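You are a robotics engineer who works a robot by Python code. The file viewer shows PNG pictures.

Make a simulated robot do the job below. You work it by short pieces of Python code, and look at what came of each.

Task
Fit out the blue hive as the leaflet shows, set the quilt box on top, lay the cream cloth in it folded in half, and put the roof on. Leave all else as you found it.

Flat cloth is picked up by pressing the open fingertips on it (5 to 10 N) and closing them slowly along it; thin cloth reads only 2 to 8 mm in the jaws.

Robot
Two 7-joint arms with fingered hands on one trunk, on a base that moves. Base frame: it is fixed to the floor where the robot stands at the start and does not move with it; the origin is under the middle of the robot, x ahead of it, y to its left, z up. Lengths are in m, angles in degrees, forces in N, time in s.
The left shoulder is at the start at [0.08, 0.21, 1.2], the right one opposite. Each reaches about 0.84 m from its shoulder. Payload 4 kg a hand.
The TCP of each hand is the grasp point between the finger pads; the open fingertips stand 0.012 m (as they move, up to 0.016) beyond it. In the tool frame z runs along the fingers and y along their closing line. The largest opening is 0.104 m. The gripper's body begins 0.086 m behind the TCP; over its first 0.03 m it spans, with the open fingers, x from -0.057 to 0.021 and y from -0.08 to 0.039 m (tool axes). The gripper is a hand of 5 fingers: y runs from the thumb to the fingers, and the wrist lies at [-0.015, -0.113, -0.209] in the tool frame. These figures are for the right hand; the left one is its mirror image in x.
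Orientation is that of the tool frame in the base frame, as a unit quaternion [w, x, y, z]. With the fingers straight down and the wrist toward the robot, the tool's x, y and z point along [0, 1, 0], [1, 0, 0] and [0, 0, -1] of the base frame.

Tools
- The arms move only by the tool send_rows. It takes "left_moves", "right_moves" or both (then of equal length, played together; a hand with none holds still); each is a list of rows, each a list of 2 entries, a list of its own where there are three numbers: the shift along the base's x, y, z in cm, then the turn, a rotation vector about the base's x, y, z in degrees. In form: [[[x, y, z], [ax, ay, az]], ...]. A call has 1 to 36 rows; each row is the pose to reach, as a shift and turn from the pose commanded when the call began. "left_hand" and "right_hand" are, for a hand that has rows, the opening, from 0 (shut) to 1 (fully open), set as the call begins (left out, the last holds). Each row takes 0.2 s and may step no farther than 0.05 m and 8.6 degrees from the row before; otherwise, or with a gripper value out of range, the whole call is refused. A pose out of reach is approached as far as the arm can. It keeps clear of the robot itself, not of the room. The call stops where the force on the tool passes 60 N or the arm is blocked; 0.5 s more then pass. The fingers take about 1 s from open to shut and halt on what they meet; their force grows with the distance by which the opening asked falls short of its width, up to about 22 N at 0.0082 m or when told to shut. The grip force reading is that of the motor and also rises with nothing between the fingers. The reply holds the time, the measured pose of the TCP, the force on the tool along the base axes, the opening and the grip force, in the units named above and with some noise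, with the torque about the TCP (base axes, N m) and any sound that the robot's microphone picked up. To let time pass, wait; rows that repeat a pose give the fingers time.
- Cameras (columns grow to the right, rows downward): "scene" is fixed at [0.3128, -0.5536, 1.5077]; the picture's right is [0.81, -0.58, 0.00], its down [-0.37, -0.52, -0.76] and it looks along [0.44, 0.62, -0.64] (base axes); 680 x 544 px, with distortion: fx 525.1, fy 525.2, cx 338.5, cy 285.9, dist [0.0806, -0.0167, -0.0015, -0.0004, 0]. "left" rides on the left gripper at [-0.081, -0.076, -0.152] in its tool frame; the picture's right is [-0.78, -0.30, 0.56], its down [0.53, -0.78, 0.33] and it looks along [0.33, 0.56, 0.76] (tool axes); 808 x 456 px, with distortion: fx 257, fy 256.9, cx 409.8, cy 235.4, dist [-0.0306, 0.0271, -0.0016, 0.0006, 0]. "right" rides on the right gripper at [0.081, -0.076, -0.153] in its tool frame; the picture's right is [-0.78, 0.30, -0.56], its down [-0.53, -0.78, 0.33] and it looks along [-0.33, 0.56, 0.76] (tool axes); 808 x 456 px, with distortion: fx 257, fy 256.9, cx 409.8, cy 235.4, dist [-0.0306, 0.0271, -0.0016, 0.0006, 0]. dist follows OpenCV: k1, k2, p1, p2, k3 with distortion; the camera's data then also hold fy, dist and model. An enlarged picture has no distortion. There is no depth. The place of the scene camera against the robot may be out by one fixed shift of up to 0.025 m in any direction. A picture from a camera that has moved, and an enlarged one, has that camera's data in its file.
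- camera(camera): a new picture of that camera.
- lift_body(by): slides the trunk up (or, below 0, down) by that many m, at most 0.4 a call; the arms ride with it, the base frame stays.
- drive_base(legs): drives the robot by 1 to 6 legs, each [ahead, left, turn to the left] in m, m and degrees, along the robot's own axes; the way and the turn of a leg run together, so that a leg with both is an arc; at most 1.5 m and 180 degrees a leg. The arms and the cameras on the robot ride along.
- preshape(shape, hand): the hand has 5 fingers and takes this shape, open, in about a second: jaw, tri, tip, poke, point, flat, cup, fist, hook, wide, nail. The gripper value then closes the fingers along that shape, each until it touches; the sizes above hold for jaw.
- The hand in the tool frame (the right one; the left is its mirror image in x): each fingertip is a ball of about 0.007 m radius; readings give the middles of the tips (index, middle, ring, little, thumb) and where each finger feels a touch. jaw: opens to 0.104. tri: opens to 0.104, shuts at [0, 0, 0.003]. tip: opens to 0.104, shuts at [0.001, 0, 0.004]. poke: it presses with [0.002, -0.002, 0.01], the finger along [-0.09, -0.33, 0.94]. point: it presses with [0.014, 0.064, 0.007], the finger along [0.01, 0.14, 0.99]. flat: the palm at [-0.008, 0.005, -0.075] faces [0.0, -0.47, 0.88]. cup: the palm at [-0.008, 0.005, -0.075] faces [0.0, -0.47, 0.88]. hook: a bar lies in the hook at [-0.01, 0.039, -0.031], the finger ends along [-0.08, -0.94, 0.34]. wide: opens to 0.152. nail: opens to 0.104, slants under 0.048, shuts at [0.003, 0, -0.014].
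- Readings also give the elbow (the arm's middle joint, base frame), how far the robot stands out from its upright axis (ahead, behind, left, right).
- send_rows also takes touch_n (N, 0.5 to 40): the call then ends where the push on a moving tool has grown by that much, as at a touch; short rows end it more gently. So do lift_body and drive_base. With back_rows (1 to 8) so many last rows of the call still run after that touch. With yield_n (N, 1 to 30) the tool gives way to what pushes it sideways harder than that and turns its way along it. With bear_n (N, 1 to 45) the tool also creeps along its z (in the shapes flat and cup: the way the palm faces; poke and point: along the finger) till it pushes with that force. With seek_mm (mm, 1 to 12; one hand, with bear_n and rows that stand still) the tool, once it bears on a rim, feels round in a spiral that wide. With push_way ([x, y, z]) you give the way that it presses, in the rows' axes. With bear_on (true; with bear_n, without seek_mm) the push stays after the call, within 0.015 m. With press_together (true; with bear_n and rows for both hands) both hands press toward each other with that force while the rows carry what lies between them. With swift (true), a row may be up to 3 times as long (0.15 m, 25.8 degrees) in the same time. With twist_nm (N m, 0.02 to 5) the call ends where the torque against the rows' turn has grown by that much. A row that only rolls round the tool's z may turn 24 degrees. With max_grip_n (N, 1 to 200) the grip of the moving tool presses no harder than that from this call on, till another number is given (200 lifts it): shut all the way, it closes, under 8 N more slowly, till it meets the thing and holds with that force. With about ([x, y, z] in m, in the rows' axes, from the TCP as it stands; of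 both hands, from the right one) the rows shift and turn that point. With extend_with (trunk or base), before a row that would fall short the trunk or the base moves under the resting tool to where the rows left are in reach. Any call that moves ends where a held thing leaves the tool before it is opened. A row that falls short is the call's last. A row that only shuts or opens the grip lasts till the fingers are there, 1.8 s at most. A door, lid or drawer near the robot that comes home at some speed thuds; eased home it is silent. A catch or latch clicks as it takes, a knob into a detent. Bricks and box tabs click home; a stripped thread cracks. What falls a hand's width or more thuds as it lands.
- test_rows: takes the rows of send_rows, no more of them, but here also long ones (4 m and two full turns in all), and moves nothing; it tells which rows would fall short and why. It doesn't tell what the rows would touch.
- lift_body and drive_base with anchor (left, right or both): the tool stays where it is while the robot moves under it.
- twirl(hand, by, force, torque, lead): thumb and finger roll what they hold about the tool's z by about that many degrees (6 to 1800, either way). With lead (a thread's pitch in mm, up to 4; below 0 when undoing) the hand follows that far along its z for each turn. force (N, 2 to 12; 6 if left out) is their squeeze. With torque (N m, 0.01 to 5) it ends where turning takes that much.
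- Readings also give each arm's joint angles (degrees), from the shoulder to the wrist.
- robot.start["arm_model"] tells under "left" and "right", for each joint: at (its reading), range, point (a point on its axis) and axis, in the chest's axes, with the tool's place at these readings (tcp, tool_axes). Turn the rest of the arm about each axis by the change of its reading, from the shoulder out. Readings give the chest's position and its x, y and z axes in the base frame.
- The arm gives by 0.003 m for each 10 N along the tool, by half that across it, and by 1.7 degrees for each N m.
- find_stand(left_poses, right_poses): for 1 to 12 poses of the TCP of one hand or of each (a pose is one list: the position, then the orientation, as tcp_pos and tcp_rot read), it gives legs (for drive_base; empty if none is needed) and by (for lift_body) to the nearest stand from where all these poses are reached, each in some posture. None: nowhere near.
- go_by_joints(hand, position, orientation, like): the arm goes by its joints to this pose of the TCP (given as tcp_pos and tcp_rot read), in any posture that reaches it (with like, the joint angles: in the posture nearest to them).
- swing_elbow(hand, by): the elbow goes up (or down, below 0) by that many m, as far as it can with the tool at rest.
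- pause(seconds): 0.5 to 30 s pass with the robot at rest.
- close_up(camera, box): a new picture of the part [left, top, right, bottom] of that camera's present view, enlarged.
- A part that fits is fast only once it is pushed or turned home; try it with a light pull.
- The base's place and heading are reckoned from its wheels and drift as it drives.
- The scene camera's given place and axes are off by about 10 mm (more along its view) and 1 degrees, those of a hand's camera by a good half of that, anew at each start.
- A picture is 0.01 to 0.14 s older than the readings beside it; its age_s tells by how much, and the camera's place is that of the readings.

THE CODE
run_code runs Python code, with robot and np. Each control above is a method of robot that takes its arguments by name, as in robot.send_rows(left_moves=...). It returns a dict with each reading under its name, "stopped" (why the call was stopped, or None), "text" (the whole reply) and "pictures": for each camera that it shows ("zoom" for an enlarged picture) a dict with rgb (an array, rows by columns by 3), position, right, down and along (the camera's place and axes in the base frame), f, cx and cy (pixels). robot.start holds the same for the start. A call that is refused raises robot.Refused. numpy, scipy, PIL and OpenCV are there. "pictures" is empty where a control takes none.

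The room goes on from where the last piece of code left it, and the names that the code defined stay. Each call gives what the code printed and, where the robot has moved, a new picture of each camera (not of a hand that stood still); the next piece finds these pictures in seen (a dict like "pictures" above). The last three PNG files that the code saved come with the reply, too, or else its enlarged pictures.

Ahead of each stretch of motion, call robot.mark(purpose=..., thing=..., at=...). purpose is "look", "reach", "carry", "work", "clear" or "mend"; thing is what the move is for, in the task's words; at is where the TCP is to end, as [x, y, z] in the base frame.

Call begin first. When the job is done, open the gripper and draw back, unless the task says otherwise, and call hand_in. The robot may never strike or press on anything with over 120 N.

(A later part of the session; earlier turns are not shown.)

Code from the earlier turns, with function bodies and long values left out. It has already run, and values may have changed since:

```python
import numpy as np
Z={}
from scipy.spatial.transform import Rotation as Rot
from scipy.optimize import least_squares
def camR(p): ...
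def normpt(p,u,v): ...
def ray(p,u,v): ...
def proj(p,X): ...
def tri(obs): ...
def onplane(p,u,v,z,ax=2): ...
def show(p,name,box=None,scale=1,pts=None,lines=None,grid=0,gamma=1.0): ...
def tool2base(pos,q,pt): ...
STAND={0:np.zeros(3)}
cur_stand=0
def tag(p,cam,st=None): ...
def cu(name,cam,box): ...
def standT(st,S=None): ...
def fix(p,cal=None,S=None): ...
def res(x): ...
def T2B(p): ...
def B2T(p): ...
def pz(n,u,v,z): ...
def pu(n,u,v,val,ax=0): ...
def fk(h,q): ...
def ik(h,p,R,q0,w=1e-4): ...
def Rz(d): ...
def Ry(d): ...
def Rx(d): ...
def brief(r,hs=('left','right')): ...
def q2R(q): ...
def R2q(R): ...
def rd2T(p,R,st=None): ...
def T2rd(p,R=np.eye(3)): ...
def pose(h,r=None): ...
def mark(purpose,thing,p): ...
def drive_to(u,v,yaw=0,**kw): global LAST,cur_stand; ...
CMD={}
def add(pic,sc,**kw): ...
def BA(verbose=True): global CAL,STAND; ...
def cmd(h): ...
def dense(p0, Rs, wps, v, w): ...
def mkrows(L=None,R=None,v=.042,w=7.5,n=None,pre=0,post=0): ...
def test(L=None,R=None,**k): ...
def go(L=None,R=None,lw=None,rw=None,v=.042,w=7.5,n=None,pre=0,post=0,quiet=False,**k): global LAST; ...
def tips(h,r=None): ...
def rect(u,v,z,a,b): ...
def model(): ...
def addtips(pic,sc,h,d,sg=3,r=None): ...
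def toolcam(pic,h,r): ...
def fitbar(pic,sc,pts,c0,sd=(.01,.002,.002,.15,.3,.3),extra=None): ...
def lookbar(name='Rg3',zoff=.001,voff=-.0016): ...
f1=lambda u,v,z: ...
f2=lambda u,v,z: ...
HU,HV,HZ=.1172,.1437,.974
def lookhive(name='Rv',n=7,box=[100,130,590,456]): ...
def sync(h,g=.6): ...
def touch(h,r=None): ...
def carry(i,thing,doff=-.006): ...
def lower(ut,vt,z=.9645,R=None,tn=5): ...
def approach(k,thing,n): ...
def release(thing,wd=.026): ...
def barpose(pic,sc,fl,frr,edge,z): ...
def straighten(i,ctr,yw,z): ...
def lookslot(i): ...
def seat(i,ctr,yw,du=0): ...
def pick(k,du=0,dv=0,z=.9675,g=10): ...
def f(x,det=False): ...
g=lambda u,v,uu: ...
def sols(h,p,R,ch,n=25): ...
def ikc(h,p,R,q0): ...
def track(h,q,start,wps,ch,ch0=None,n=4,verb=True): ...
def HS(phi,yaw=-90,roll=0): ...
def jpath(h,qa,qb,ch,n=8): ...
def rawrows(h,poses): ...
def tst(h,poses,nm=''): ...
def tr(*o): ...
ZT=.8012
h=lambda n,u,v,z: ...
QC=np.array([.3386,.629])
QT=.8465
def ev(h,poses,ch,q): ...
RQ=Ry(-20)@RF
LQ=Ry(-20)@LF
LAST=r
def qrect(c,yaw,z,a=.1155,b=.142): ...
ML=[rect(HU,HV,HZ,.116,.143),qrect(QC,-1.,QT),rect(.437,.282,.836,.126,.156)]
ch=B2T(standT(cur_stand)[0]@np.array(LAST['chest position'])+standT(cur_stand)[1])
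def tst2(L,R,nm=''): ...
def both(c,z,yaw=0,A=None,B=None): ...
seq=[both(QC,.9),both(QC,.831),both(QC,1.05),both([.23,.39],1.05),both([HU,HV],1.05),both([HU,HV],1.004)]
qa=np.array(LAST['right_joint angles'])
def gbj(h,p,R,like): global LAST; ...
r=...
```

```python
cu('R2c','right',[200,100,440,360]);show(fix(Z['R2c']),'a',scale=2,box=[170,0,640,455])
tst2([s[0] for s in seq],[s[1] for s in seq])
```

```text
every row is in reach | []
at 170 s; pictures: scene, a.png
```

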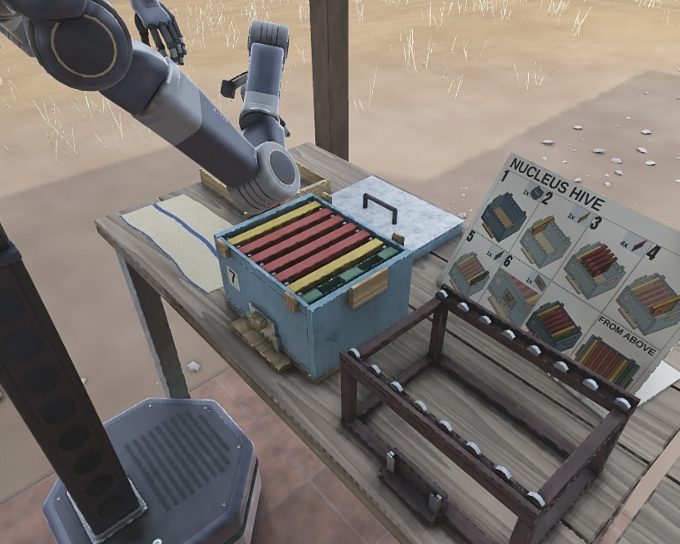

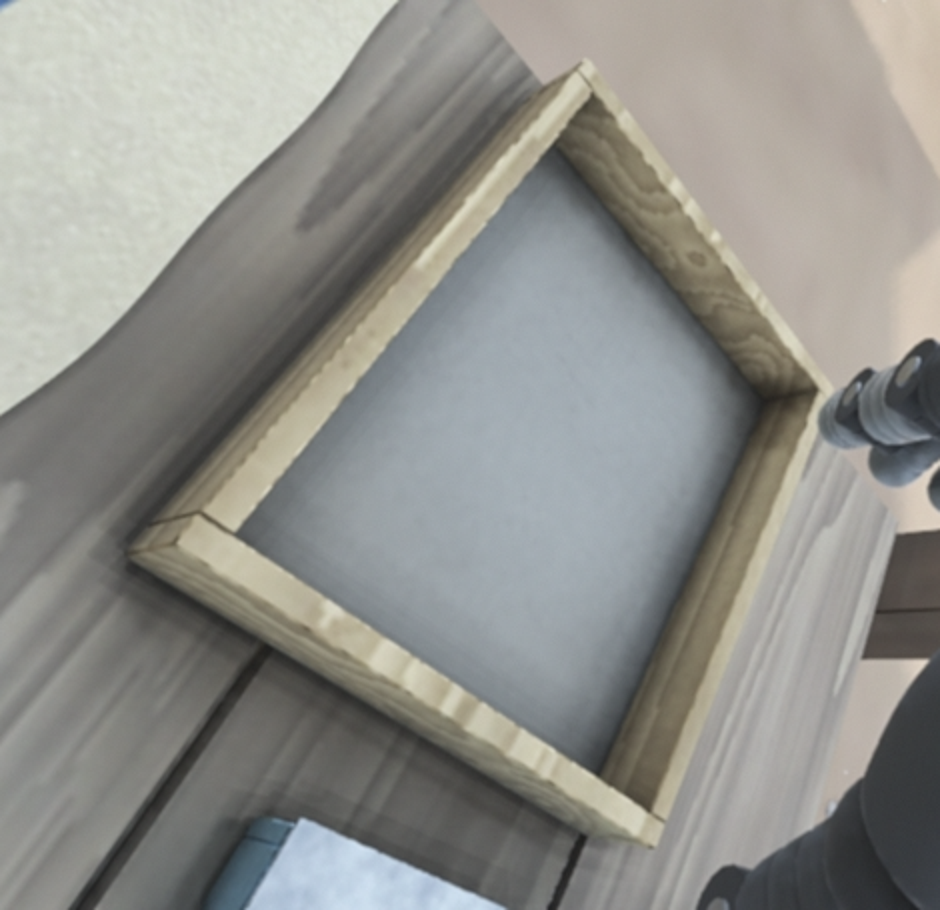

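```python
cu('S2l','scene',[130,0,200,70]);show(fix(Z['S2l']),'a',scale=1.2,pts=T2B(tips('left')))
QO=[('R2c',170+178/2,543/2,(-1,-1,1)),('R2c',170+589/2,58/2,(-1,1,1)),('R2c',170+834/2,392/2,(1,1,1)),('R2c',170+655/2,849/2,(1,-1,1)),('R2c',170+128/2,557/2,(-1,-1,0))]
QO+=[('R2a',u/1.5,v/1.5,c) for u,v,c in [(757,339,(-1,-1,1)),(908,110,(-1,1,1)),(1015,251,(1,1,1)),(939,469,(1,-1,1)),(728,343,(-1,-1,0))]]
QO+=[('S_q2',u/1.5,v/1.5,c) for u,v,c in [(59,303,(-1,1,1)),(520,144,(1,1,1)),(925,370,(1,-1,1)),(80,401,(-1,1,0)),(927,467,(1,-1,0))]]
S20=STAND[2].copy()
def f(x):
    S=dict(STAND);S[2]=S20+x[6:9];r=[]
    for a,u,v,c in QO:
        X=T2B(np.r_[x[:2],x[3] if c[2] else ZT]+Rz(np.degrees(x[2]))@[c[0]*x[4],c[1]*x[5],0]);F=fix(Z[a],None,S)
        r+=list((proj(F,X)[0]-[u-.2,v-.2])/(1.5 if a[0]=='R' else 2.5))
    F=fix(Z['R2a'],None,S);r+=list((proj(F,T2B([HU+.1162,HV+.143,ZT+.012]))[0]-[543/1.5,665/1.5])/3)
    return np.r_[r,x[6:9]/[.004,.004,.005]]
s=least_squares(f,[*QC,-.015,QT,.116,.142,0,0,0],x_scale=.01,loss='soft_l1');print(s.x,np.degrees(s.x[2]),s.fun.round(1))
```

```text
[ 0.3394  0.6298 -0.0145  0.8456  0.1165  0.143  -0.0002 -0.0024  0.0001] -0.8288393050721876 [-0.7  0.5  0.2  0.9  0.2 -0.3 -0.1 -0.  -0.5 -0.8  0.8  0.5  0.3 -0.4 -0.1 -0.2  0.7 -0.6  0.4 -0.5  0.5  0.7 -0.2 -0.3 -0.  -0.2  0.  -0.2  0.2 -0.2  0.6
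  1.2 -0.1 -0.6  0. ]
at 170 s; pictures: a.png
```

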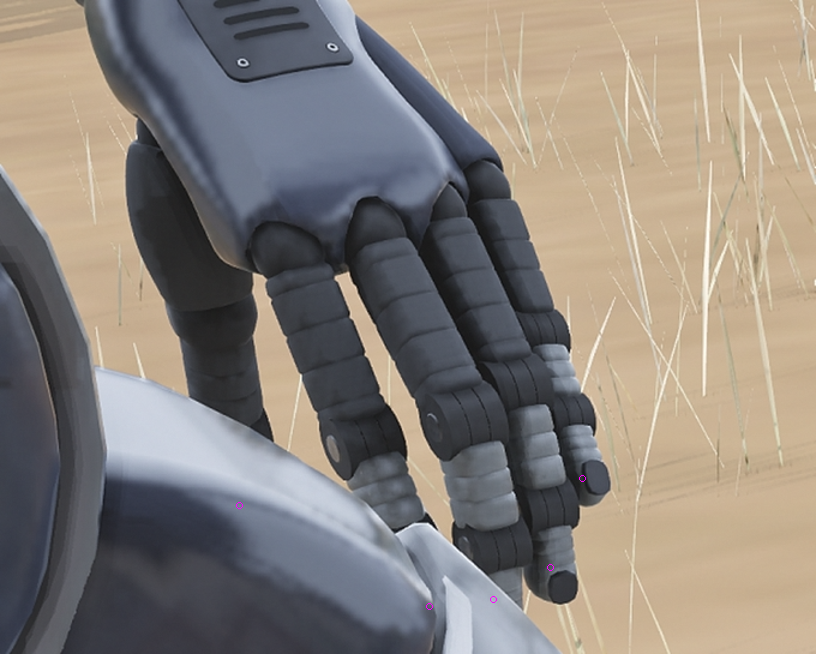

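```python
STAND[2]=S20+s.x[6:9];CMD.clear()
QC=s.x[:2].copy();QY=np.degrees(s.x[2]);QT=s.x[3]
def both(c,z,yaw=0):
    d=Rz(yaw)@[0,.1372,0];c=np.r_[c[:2],z]+Rz(yaw)@[-.005,0,0]
    return (c+d,Rz(yaw)@LQ),(c-d,Rz(yaw)@RQ)
a=both(QC,.90,QY);b=both(QC,.830,QY)
mark('reach','quilt box',b[1][0])
L=[a[0]+(.04,),b[0]+(0,.02)];R=[a[1]+(.04,),b[1]+(0,.02)]
kw,_=mkrows(L,R);t=robot.test_rows(**kw)['text'];print(t.split('\n')[0])
if 'every row is in reach' in t:
    r=go(L,R,lw=.042,rw=.042);sync('left');sync('right')
    print(tips('left'),tips('right'),rd2T(r['right_elbow'],np.eye(3))[0])
```

```text
every row is in reach
t 173.6 stopped None
  left T [0.3356 0.7685 0.8286] F [ 0.2 -1.2  0.1] Tq [-0.01 -0.04  0.03] w 0.0403 g 0.0 q [40.3, 49.4, -52.5, 23.3, 86.2, -69.6, -135.9]
  right T [0.3318 0.493  0.8309] F [ 0.2 -0.1 -0.4] Tq [0.03 0.04 0.01] w 0.0432 g 0.0 q [-0.2, 39.0, -50.9, 42.8, 63.2, -39.6, -81.0]
  > left joints allow a turn about the tool's z of: [20.0, -90.0]
  > right joints allow a turn about the tool's z of: [140.0, -40.0]
[[0.3304 0.7395 0.8225]
 [0.3469 0.7402 0.8286]
 [0.3601 0.7384 0.8377]
 [0.3702 0.737  0.854 ]
 [0.3367 0.7972 0.8263]] [[0.3279 0.521  0.8254]
 [0.3431 0.5209 0.8323]
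 [0.3584 0.5213 0.8402]
 [0.3678 0.5235 0.857 ]
 [0.3319 0.4629 0.8288]] [0.0343 0.2042 1.1091]
at 174 s; pictures: scene, right, left
```

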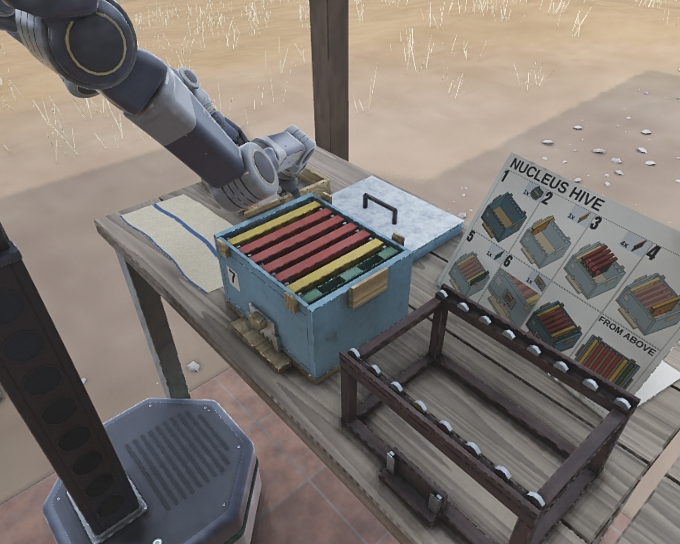

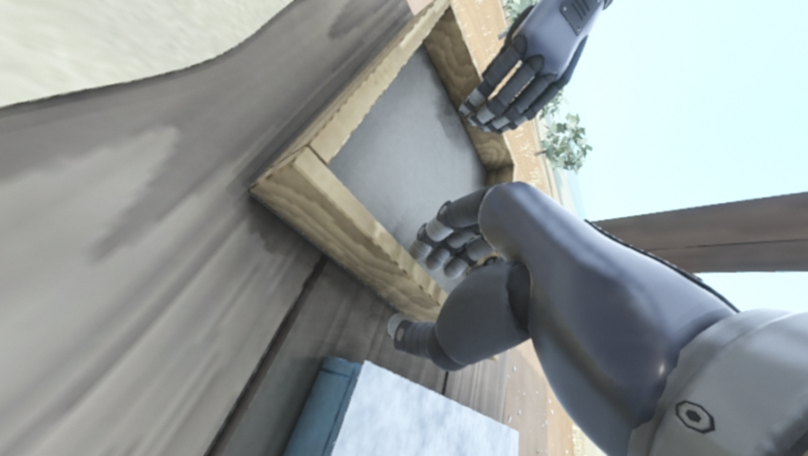

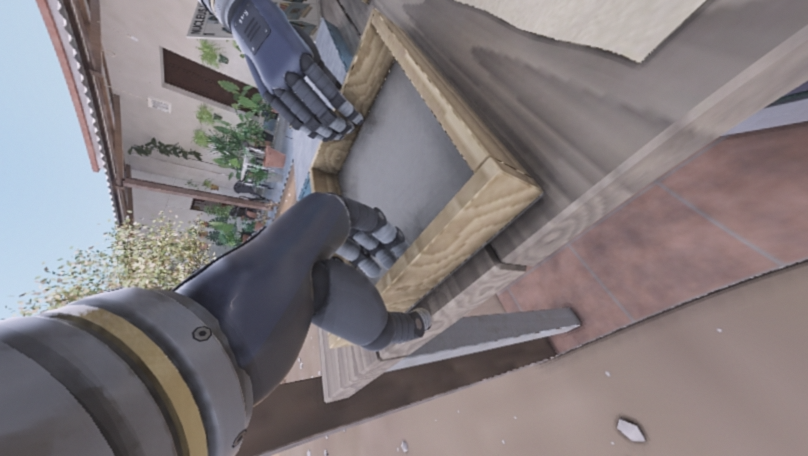

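```python
r=go([(cmd('left')[0],None)],[(cmd('right')[0],None)],n=1,lw=0,rw=0,max_grip_n=20)
cu('Lq0','left',[330,0,600,300]);cu('Rq0','right',[230,0,540,320])
mark('carry','quilt box',both([HU,HV],1.004)[1][0])
GL,GR=cmd('left'),cmd('right')
r=go([(GL[0]+[0,0,.05],None)],[(GR[0]+[0,0,.05],None)],v=.02)
def lookq(c,yaw,z,tagn=''):
    cu('Lq'+tagn,'left',[330,0,620,330]);cu('Rq'+tagn,'right',[200,0,540,330])
    ml=[qrect(c,yaw,z,.1165,.143),qrect(c,yaw,z-.0444,.1165,.143)[[3,0,1]]]
    show(fix(Z['Lq'+tagn]),'a',scale=1.5,lines=[ml[0],qrect(c,yaw,z-.0444,.1165,.143)[[0,3,2]]]);show(fix(Z['Rq'+tagn]),'b',scale=1.5,lines=ml)
lookq(QC,QY,QT+.05,'1')
```

```text
t 176.1 stopped None
  left T [0.336  0.7674 0.8309] F [-0.3 -1.2  0.9] Tq [-0.01 -0.01 -0.13] w 0.0061 g 20.8 q [40.2, 49.5, -52.5, 23.2, 86.2, -69.7, -136.1]
  right T [0.3319 0.4931 0.8309] F [-0.2  0.   0.4] Tq [-0.01  0.01  0.05] w 0.0057 g 19.9 q [-0.2, 39.0, -50.9, 42.7, 63.4, -39.7, -81.3]
  > left_touch: [[-0.0049, 0.0054, 0.0034], [0.0095, 0.0059, 0.0039], [0.0272, 0.0055, 0.0006], -, [0.0003, -0.0064, 0.0016]]
  > right_touch: [[0.0063, 0.0044, 0.003], [-0.0117, 0.0042, 0.0028], [-0.0271, 0.0042, -0.0003], -, [0.0007, -0.0081, 0.0033]]
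  > left joints allow a turn about the tool's z of: [20.0, -90.0]
  > right joints allow a turn about the tool's z of: [140.0, -40.0]
t 177.5 stopped None
  left T [0.3353 0.7666 0.8794] F [-0.5  0.3 -2. ] Tq [-0.01  0.02 -0.07] w 0.006 g 19.8 q [47.7, 49.4, -57.2, 38.6, 84.2, -73.4, -125.1]
  right T [0.3315 0.4938 0.8796] F [ 0.8  0.5 -3. ] Tq [ 0.01 -0.01  0.1 ] w 0.0053 g 20.2 q [4.0, 39.4, -52.3, 53.9, 56.1, -46.8, -70.9]
  > left_touch: [[-0.0053, 0.0059, 0.0043], [0.0097, 0.0061, 0.0041], [0.0267, 0.0068, -0.0001], -, [-0.0001, -0.0052, 0.0011]]
  > right_touch: [[0.0055, 0.0039, 0.0039], [-0.0102, 0.004, 0.003], [-0.0271, 0.0042, 0.0003], -, [0.0011, -0.0083, 0.0023]]
  > left joints allow a turn about the tool's z of: [70.0, -100.0]
  > right joints allow a turn about the tool's z of: [160.0, -60.0]
at 177 s; pictures: scene, right, left, a.png, b.png
```

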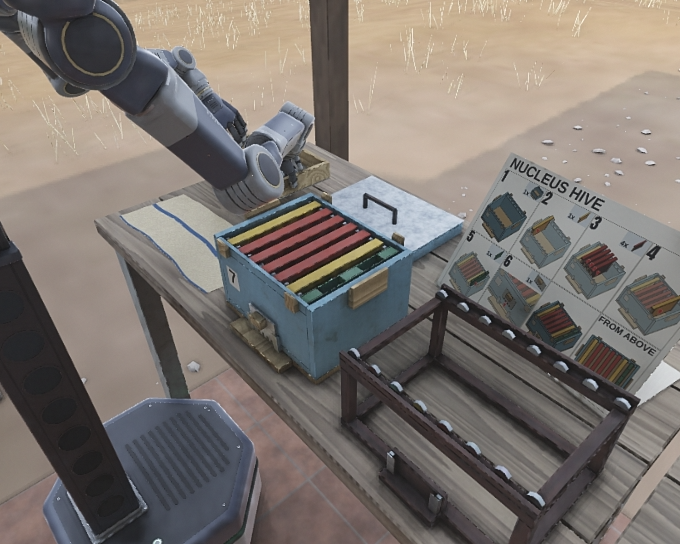

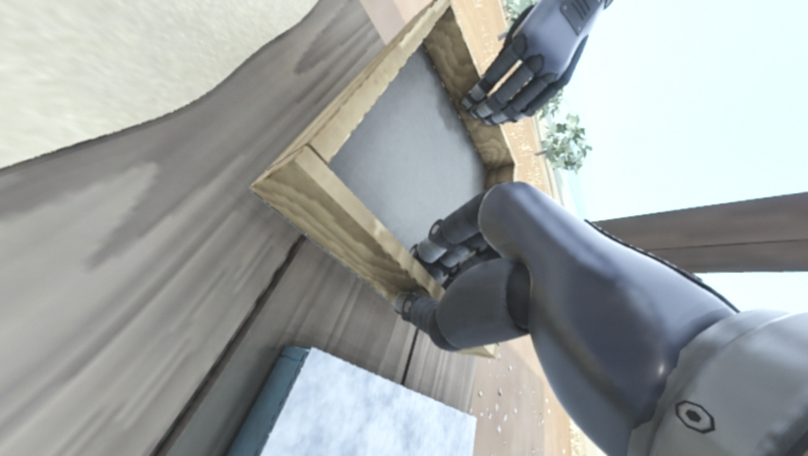

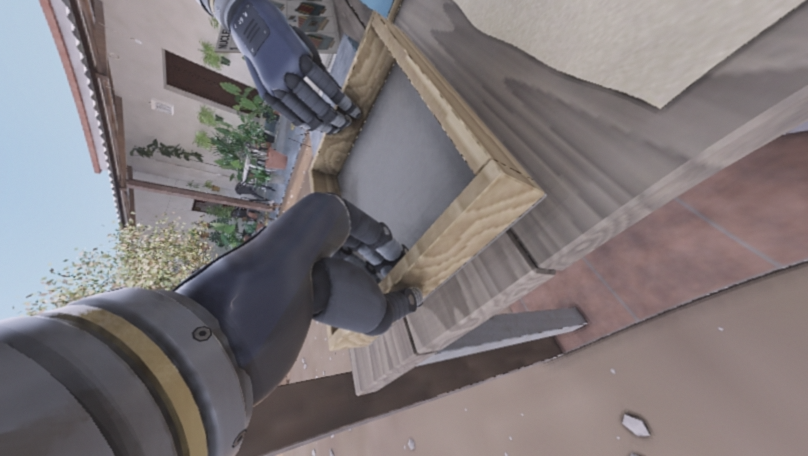

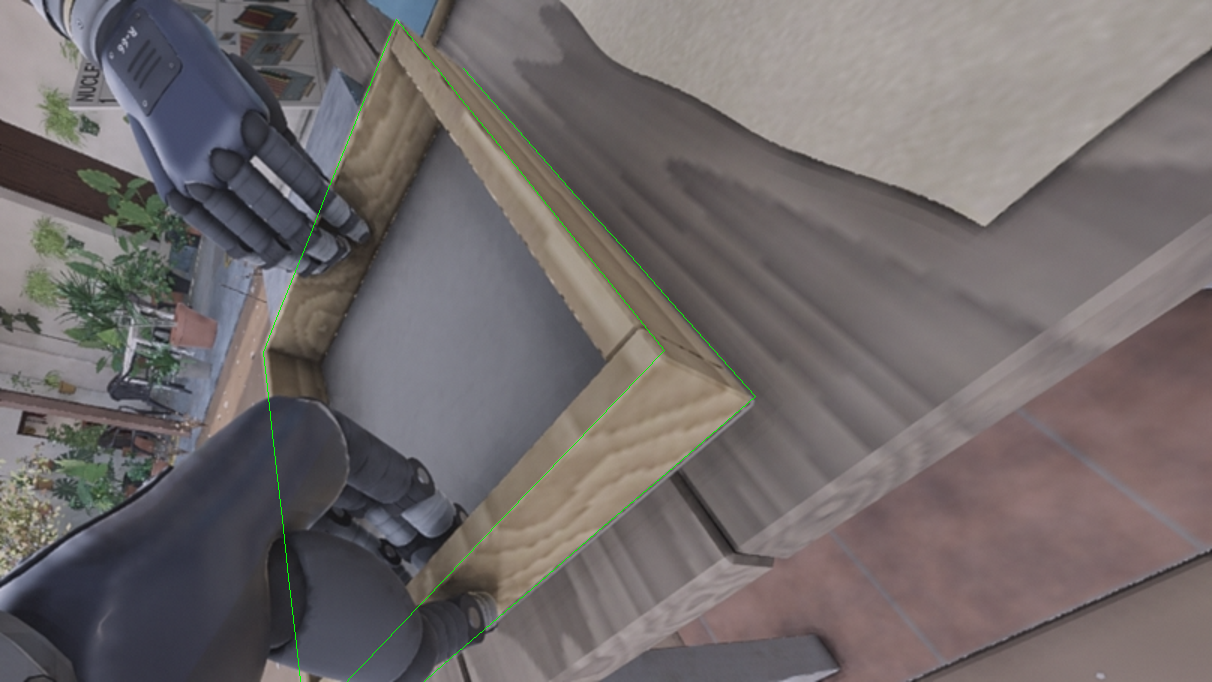

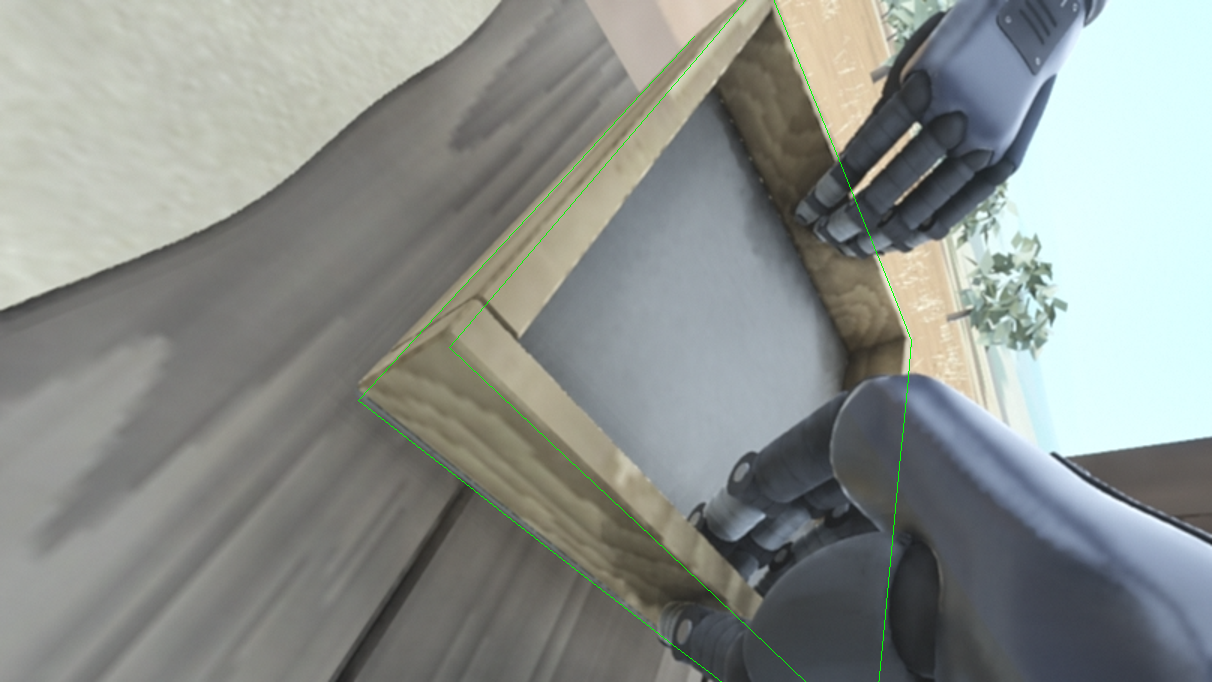

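```python
BOX=[np.r_[QC,ZT+.05],Rz(QY)]   # bottom centre and turn of the held box
def gobox(wps,v=.036,w=5,dry=False,**k):
    global LAST
    t,pts,end=dense(BOX[0],BOX[1],wps,v,w);N=max(1,int(np.ceil(t[-1])));tt=np.linspace(0,t[-1],N+1)[1:]
    Y=np.array([np.interp(tt,t,pts[:,i]) for i in range(6)]).T;kw={};ends={}
    for hh in ('left','right'):
        p,R=cmd(hh);P=[]
        for y in Y:
            dR=Rot.from_rotvec(y[3:]).as_matrix();P.append((y[:3]+dR@(p-BOX[0]),dR@R))
        kw[hh+'_moves']=rawrows(hh,P);ends[hh]=P[-1]
    if dry: return robot.test_rows(**kw)['text']
    r=robot.send_rows(**kw,**k);LAST=r;brief(r)
    if r['stopped']:
        d=np.mean([pose(hh)[0]-ends[hh][0] for hh in ends],0);CMD.clear();BOX[0]=end[0]+d;BOX[1]=end[1]
    else: CMD.update(ends);BOX[:]=end
    return r
I3=np.eye(3)
wp=[((.32,.60,.97),Rz(QY),.06),((.25,.47,1.035),Rz(QY/2),.06),((HU+.005,HV+.02,1.035),I3,.04),((HU,HV,.997),I3,0,.02)]
t=gobox(wp,dry=True);print(t.split('\n')[0])
if 'every row is in reach' in t:
    r=gobox(wp);lookq([HU,HV],0,.997+.0444,'2')
    cu('Sq3','scene',[205,150,425,330]);show(fix(Z['Sq3']),'c',scale=1.5,lines=[qrect([HU,HV],0,.997,.1165,.143),qrect([HU,HV],0,HZ,.1165,.143)])
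```

```text
every row is in reach
t 182.9 stopped None
  left T [0.1093 0.2823 1.0259] F [-0.7 -1.6 -0.5] Tq [ 0.02  0.04 -0.1 ] w 0.006 g 20.4 q [3.9, 37.5, -74.9, 104.6, 26.9, -70.7, -14.1]
  right T [0.1129 0.0096 1.0276] F [-0.6  2.2 -1.8] Tq [ 0.01 -0.01  0.08] w 0.0048 g 20.5 q [96.7, 39.6, -56.1, 89.6, 79.0, -111.6, -113.9]
  > left_touch: [[-0.0046, 0.0065, 0.0034], [0.0096, 0.0051, 0.005], [0.028, 0.0064, 0.0008], -, [0.0001, -0.0058, 0.0019]]
  > right_touch: [[0.0061, 0.0038, 0.0041], [-0.0113, 0.0043, 0.0029], [-0.0273, 0.0035, 0.0008], -, [0.0013, -0.0084, 0.003]]
  > left joints allow a turn about the tool's z of: [190.0, -220.0]
  > right joints allow a turn about the tool's z of: [190.0, -110.0]
at 183 s; pictures: scene, right, left, a.png, b.png, c.png
```

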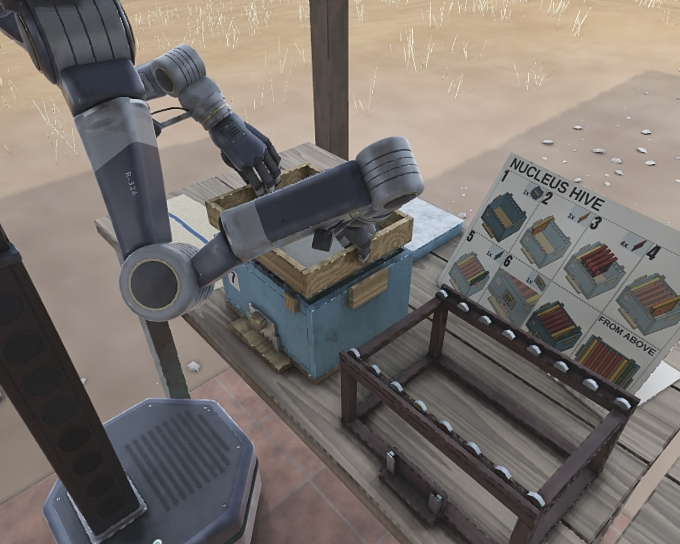

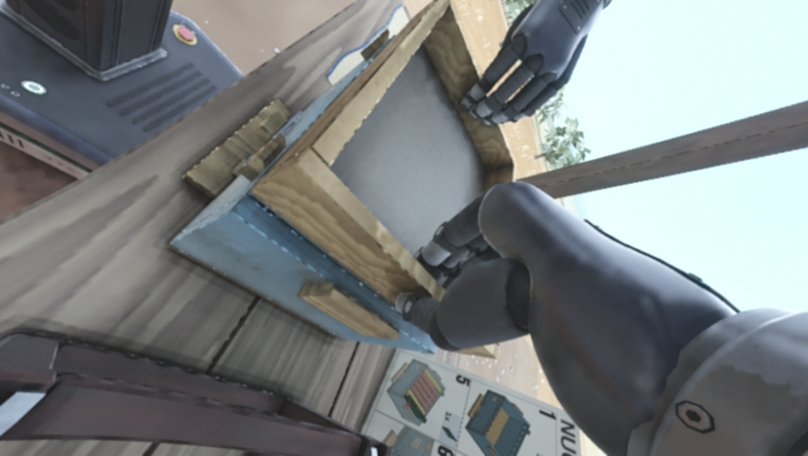

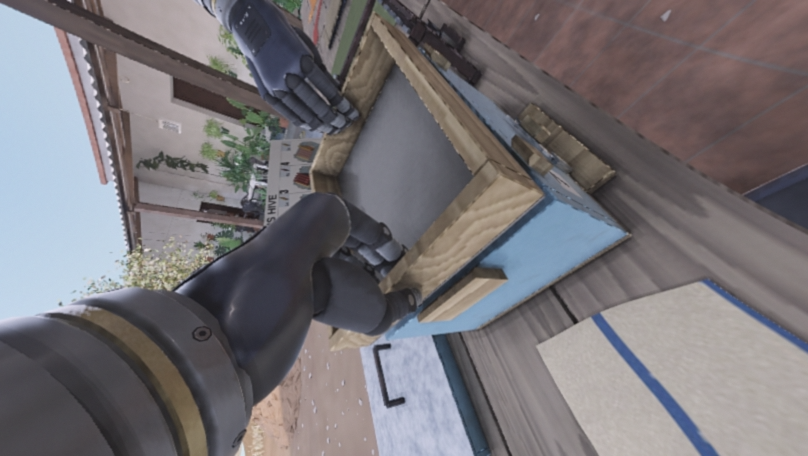

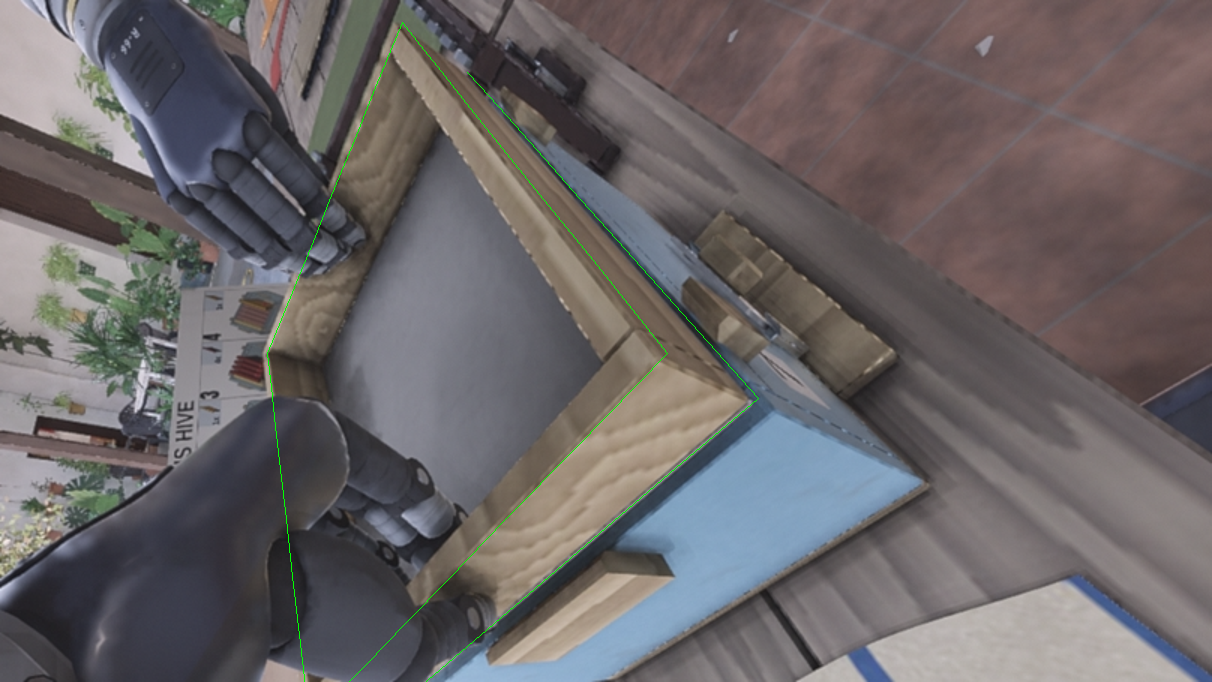

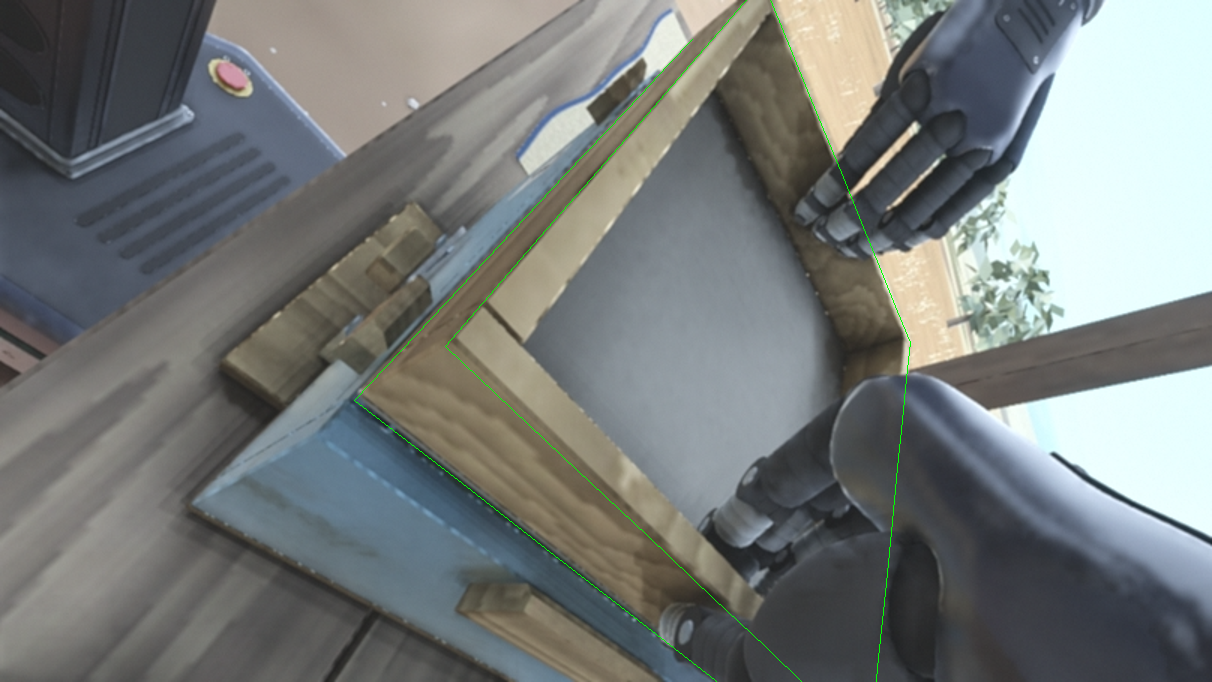

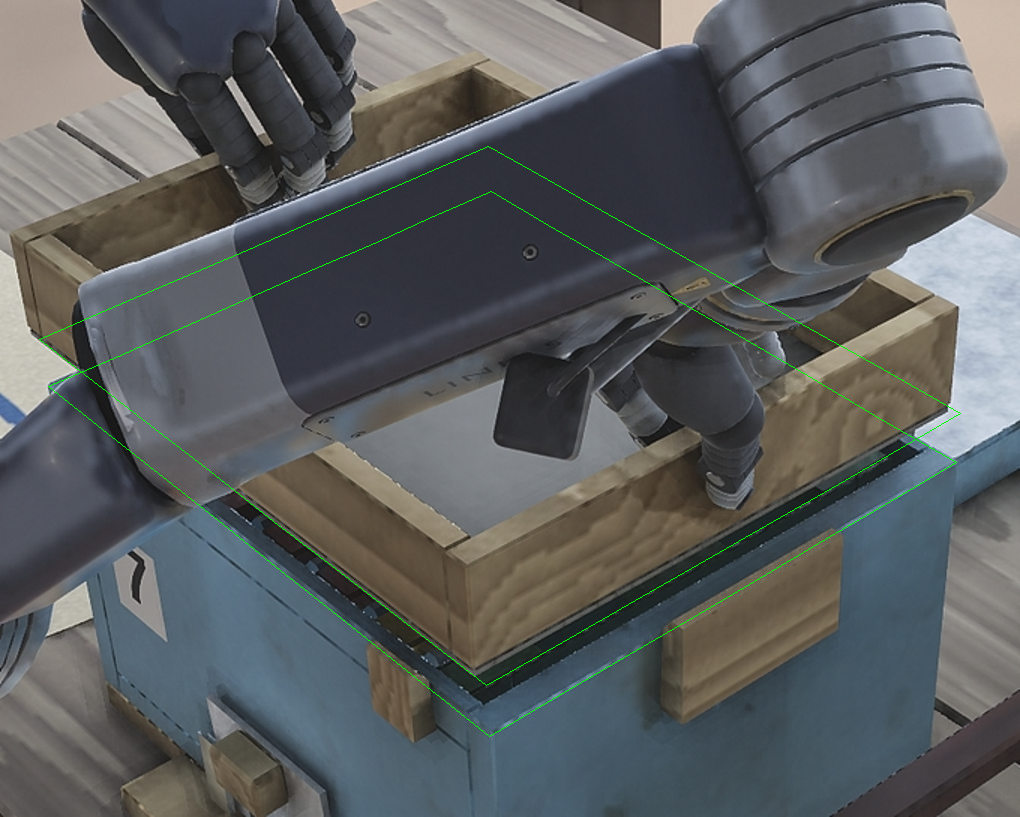

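```python
HO=[('Lq2',930,487,(HU-.1162,HV+.143,ZT)),('Rq2',189,511,(HU-.1162,HV-.143,ZT)),('Lq2',897,354,(-.0315,HV+.080,.8135)),('Rq2',223,360,(-.0315,HV-.080,.8135)),('Rq2',412,203,(-.0315,HV+.080,.8135)),('Lq2',722,211,(-.0315,HV-.080,.8135))]
BO=[('Sq3',468,562,(-1,-1,1)),('Sq3',958,305,(1,-1,1)),('Sq3',9,233,(-1,1,1)),('Sq3',483,52,(1,1,1)),('Sq3',477,674,(-1,-1,0)),('Sq3',949,410,(1,-1,0)),('Sq3',30,334,(-1,1,0)),
('Lq2',655,357,(-1,1,1)),('Lq2',752,403,(-1,1,0)),('Lq2',399,22,(-1,-1,1)),('Lq2',266,352,(1,-1,1)),('Rq2',455,339,(-1,-1,1)),('Rq2',361,399,(-1,-1,0)),('Rq2',908,339,(1,1,1))]
S21=STAND[2].copy()
def f(x):
    S=dict(STAND);S[2]=S21+x[6:9];r=[];R=Rot.from_rotvec(x[3:6]).as_matrix()
    for a,u,v,c in BO:
        X=T2B(x[:3]+R@[c[0]*.1162,c[1]*.143,c[2]*x[9]]);r+=list((proj(fix(Z[a],None,S),X)[0]-[u/1.5-.2,v/1.5-.2])/(1.2 if a[0]=='S' else 2.5))
    for a,u,v,P in HO: r+=list((proj(fix(Z[a],None,S),T2B(P))[0]-[u/1.5-.2,v/1.5-.2])/2)
    return np.r_[r,x[6:9]/[.005,.005,.008]]
s=least_squares(f,[HU,HV,.997,0,0,0,0,0,0,.045],x_scale=.01,loss='soft_l1');print(s.x,np.degrees(s.x[3:6]),s.fun.round(1));print(HU,HV)
```

```text
[ 0.1161  0.1486  0.9974 -0.0063  0.0101  0.0001 -0.003   0.0035  0.0037  0.0465] [-0.3633  0.5779  0.0046] [ 0.   1.   0.2  0.2  1.3 -0.2 -4.6  0.1 -1.   0.1 -0.  -0.2  0.6 -0.1  0.2 -0.   0.4 -0.4 -1.2 -0.7 -0.4  0.2  2.   0.4 -0.1 -0.3  0.9  1.3  0.6 -0.2 -1.5
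 -0.9 -0.6 -0.4  0.4  0.6  1.5  0.3  1.  -0.6 -0.6  0.7  0.5]
0.1172 0.1437
at 183 s; pictures: none, as the robot has not moved
```

```python
cr={hh:T2rd(*cmd(hh)) for hh in ('left','right')}
STAND[2]=S21+s.x[6:9]
for hh in cr: CMD[hh]=rd2T(*cr[hh])
BOX[:]=[s.x[:3].copy(),Rot.from_rotvec(s.x[3:6]).as_matrix()]
r=gobox([((HU,HV,.992),I3,.003),((HU,HV,.9705),I3)],v=.008,touch_n=6)
print(BOX[0])
cu('Sq4','scene',[205,150,425,330]);show(fix(Z['Sq4']),'c',scale=1.5,lines=[qrect([HU,HV],0,HZ+.0465,.1162,.143),qrect([HU,HV],0,HZ,.1162,.143)])
```

```text
t 184.8 stopped stopped in row 4 (right hand): the force on the tool changed by as much as was asked; the commanded pose now lies on the row's line, as far along as the tool got
  left T [0.1097 0.2807 1.0046] F [ 0.6 -0.6 -2.4] Tq [-0.01  0.05 -0.07] w 0.006 g 20.2 q [3.2, 35.8, -76.3, 101.6, 24.1, -67.9, -14.3]
  right T [0.1111 0.0081 1.007 ] F [0.8 1.2 1.1] Tq [-0.03 -0.03 -0.01] w 0.0045 g 20.1 q [97.9, 38.3, -57.8, 86.6, 77.6, -109.4, -118.2]
  > left_touch: [[-0.0055, 0.0057, 0.0044], [0.0102, 0.0062, 0.0041], [0.0276, 0.0062, 0.0014], -, [-0.0003, -0.0056, 0.0023]]
  > right_touch: [[0.0113, 0.0031, 0.0042], [-0.0113, 0.0028, 0.0022], [-0.0265, 0.0027, 0.001], -, [0.0005, -0.0087, 0.0029]]
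  > left joints allow a turn about the tool's z of: [180.0, -210.0]
  > right joints allow a turn about the tool's z of: [200.0, -110.0]
  > stopped in row 4 (right hand): the force on the tool changed by as much as was asked; the commanded pose now lies on the row's line, as far along as the tool got
[0.1166 0.1439 0.9776]
at 185 s; pictures: scene, right, left, c.png
```

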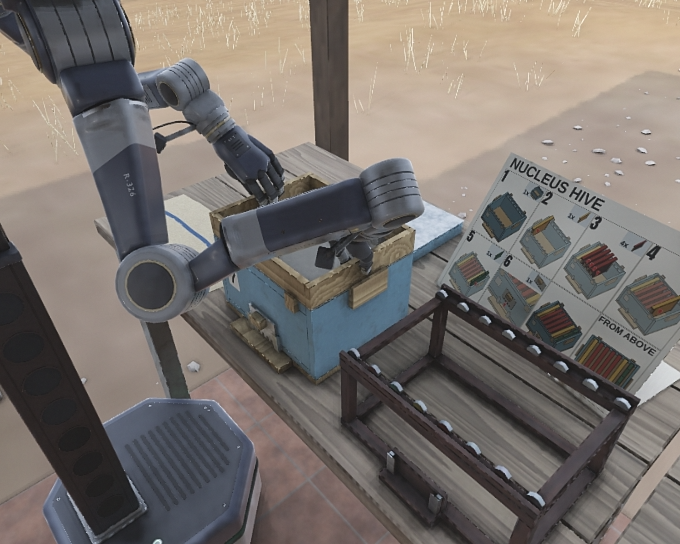

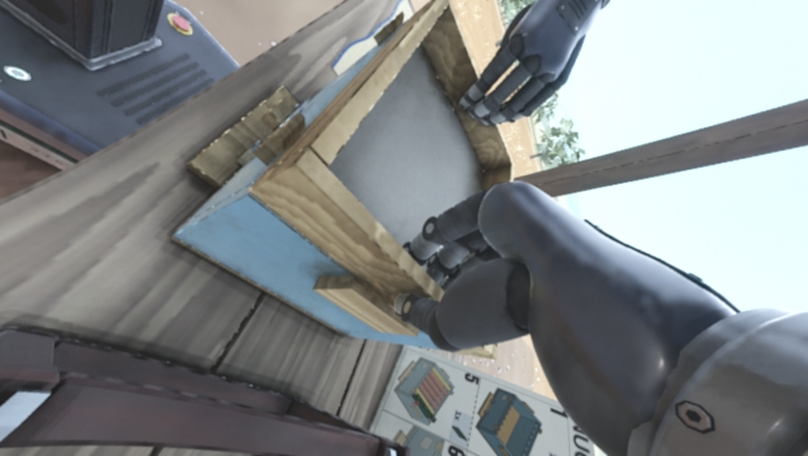

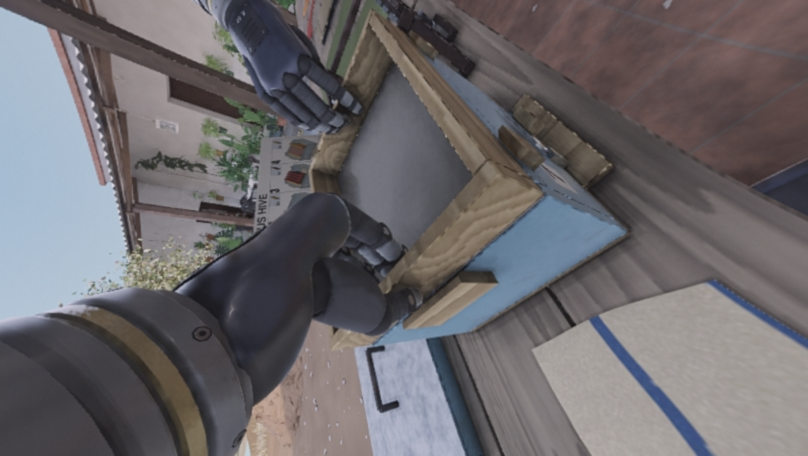

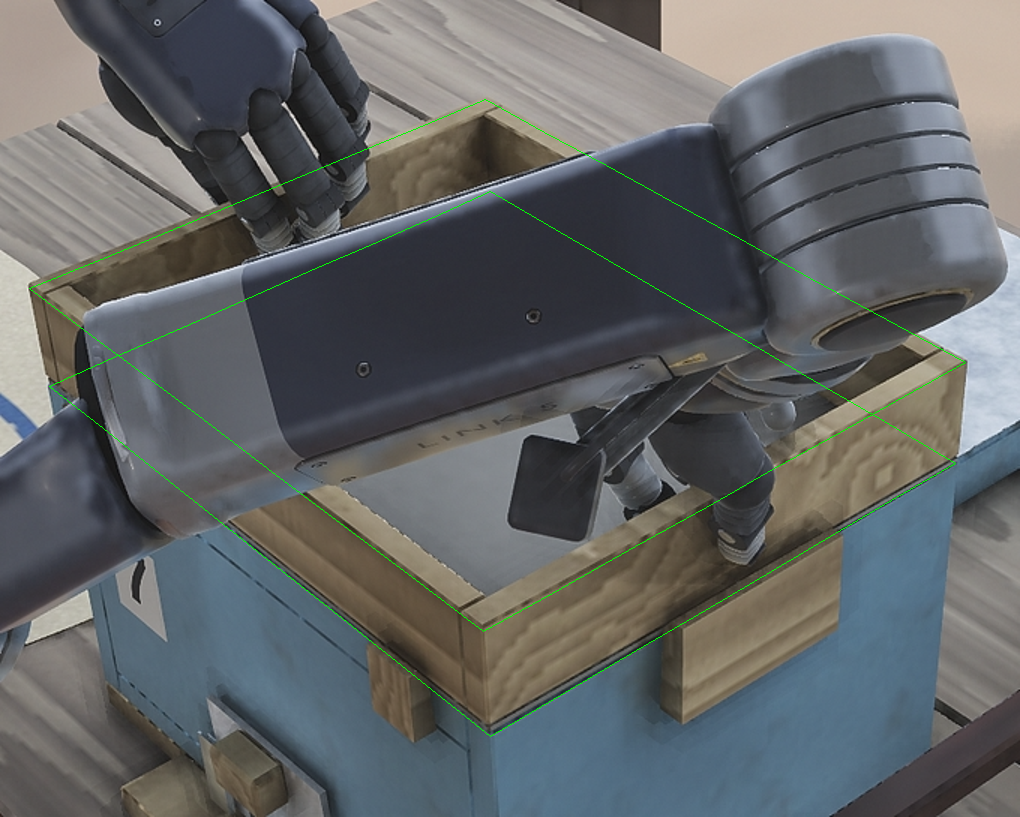

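```python
mark('clear','quilt box',cmd('right')[0]+[0,0,.105])
r=go([(cmd('left')[0]+[0,0,-.001],None)],[(cmd('right')[0]+[0,0,-.002],None)],n=4,lw=.045,rw=.045)
r=robot.lift_body(by=.105);LAST=r;CMD.clear();brief(r);print(r['chest position'],r['trunk travel left (down, up)'])
cu('Sq5','scene',[205,150,425,330]);show(fix(Z['Sq5']),'c',scale=1.5,lines=[qrect([HU,HV],0,HZ+.0465,.1162,.143)])
cu('Lc5','left',[480,230,808,456]);show(Z['Lc5'],'a',scale=1.5)
```

```text
t 187.2 stopped None
  left T [0.1095 0.2818 1.0048] F [-0.2 -0.1 -0.1] Tq [ 0.01  0.02 -0.01] w 0.0443 g 0.1 q [3.5, 35.7, -76.3, 101.5, 24.2, -67.7, -14.6]
  right T [0.1107 0.0073 1.0028] F [-0.   0.7 -0.1] Tq [-0.03  0.   -0.02] w 0.0446 g 0.0 q [97.8, 38.4, -57.9, 86.0, 77.3, -109.2, -118.6]
  > left joints allow a turn about the tool's z of: [190.0, -210.0]
  > right joints allow a turn about the tool's z of: [200.0, -110.0]
t 189.0 stopped None
  left T [0.1107 0.2831 1.1084] F [ 0.8  0.1 -0.1] Tq [ 0.05  0.04 -0.01] w 0.0445 g 0.0 q [3.5, 35.7, -76.4, 101.4, 24.2, -67.6, -14.6]
  right T [0.1109 0.0073 1.1079] F [0.4 0.2 0.1] Tq [ 0.01 -0.01  0.02] w 0.0446 g 0.2 q [97.9, 38.4, -58.2, 85.9, 77.3, -109.0, -118.7]
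[0.3653, 0.3665, 1.4529] [-0.829, 0.011]
at 189 s; pictures: scene, right, left, c.png, a.png
```

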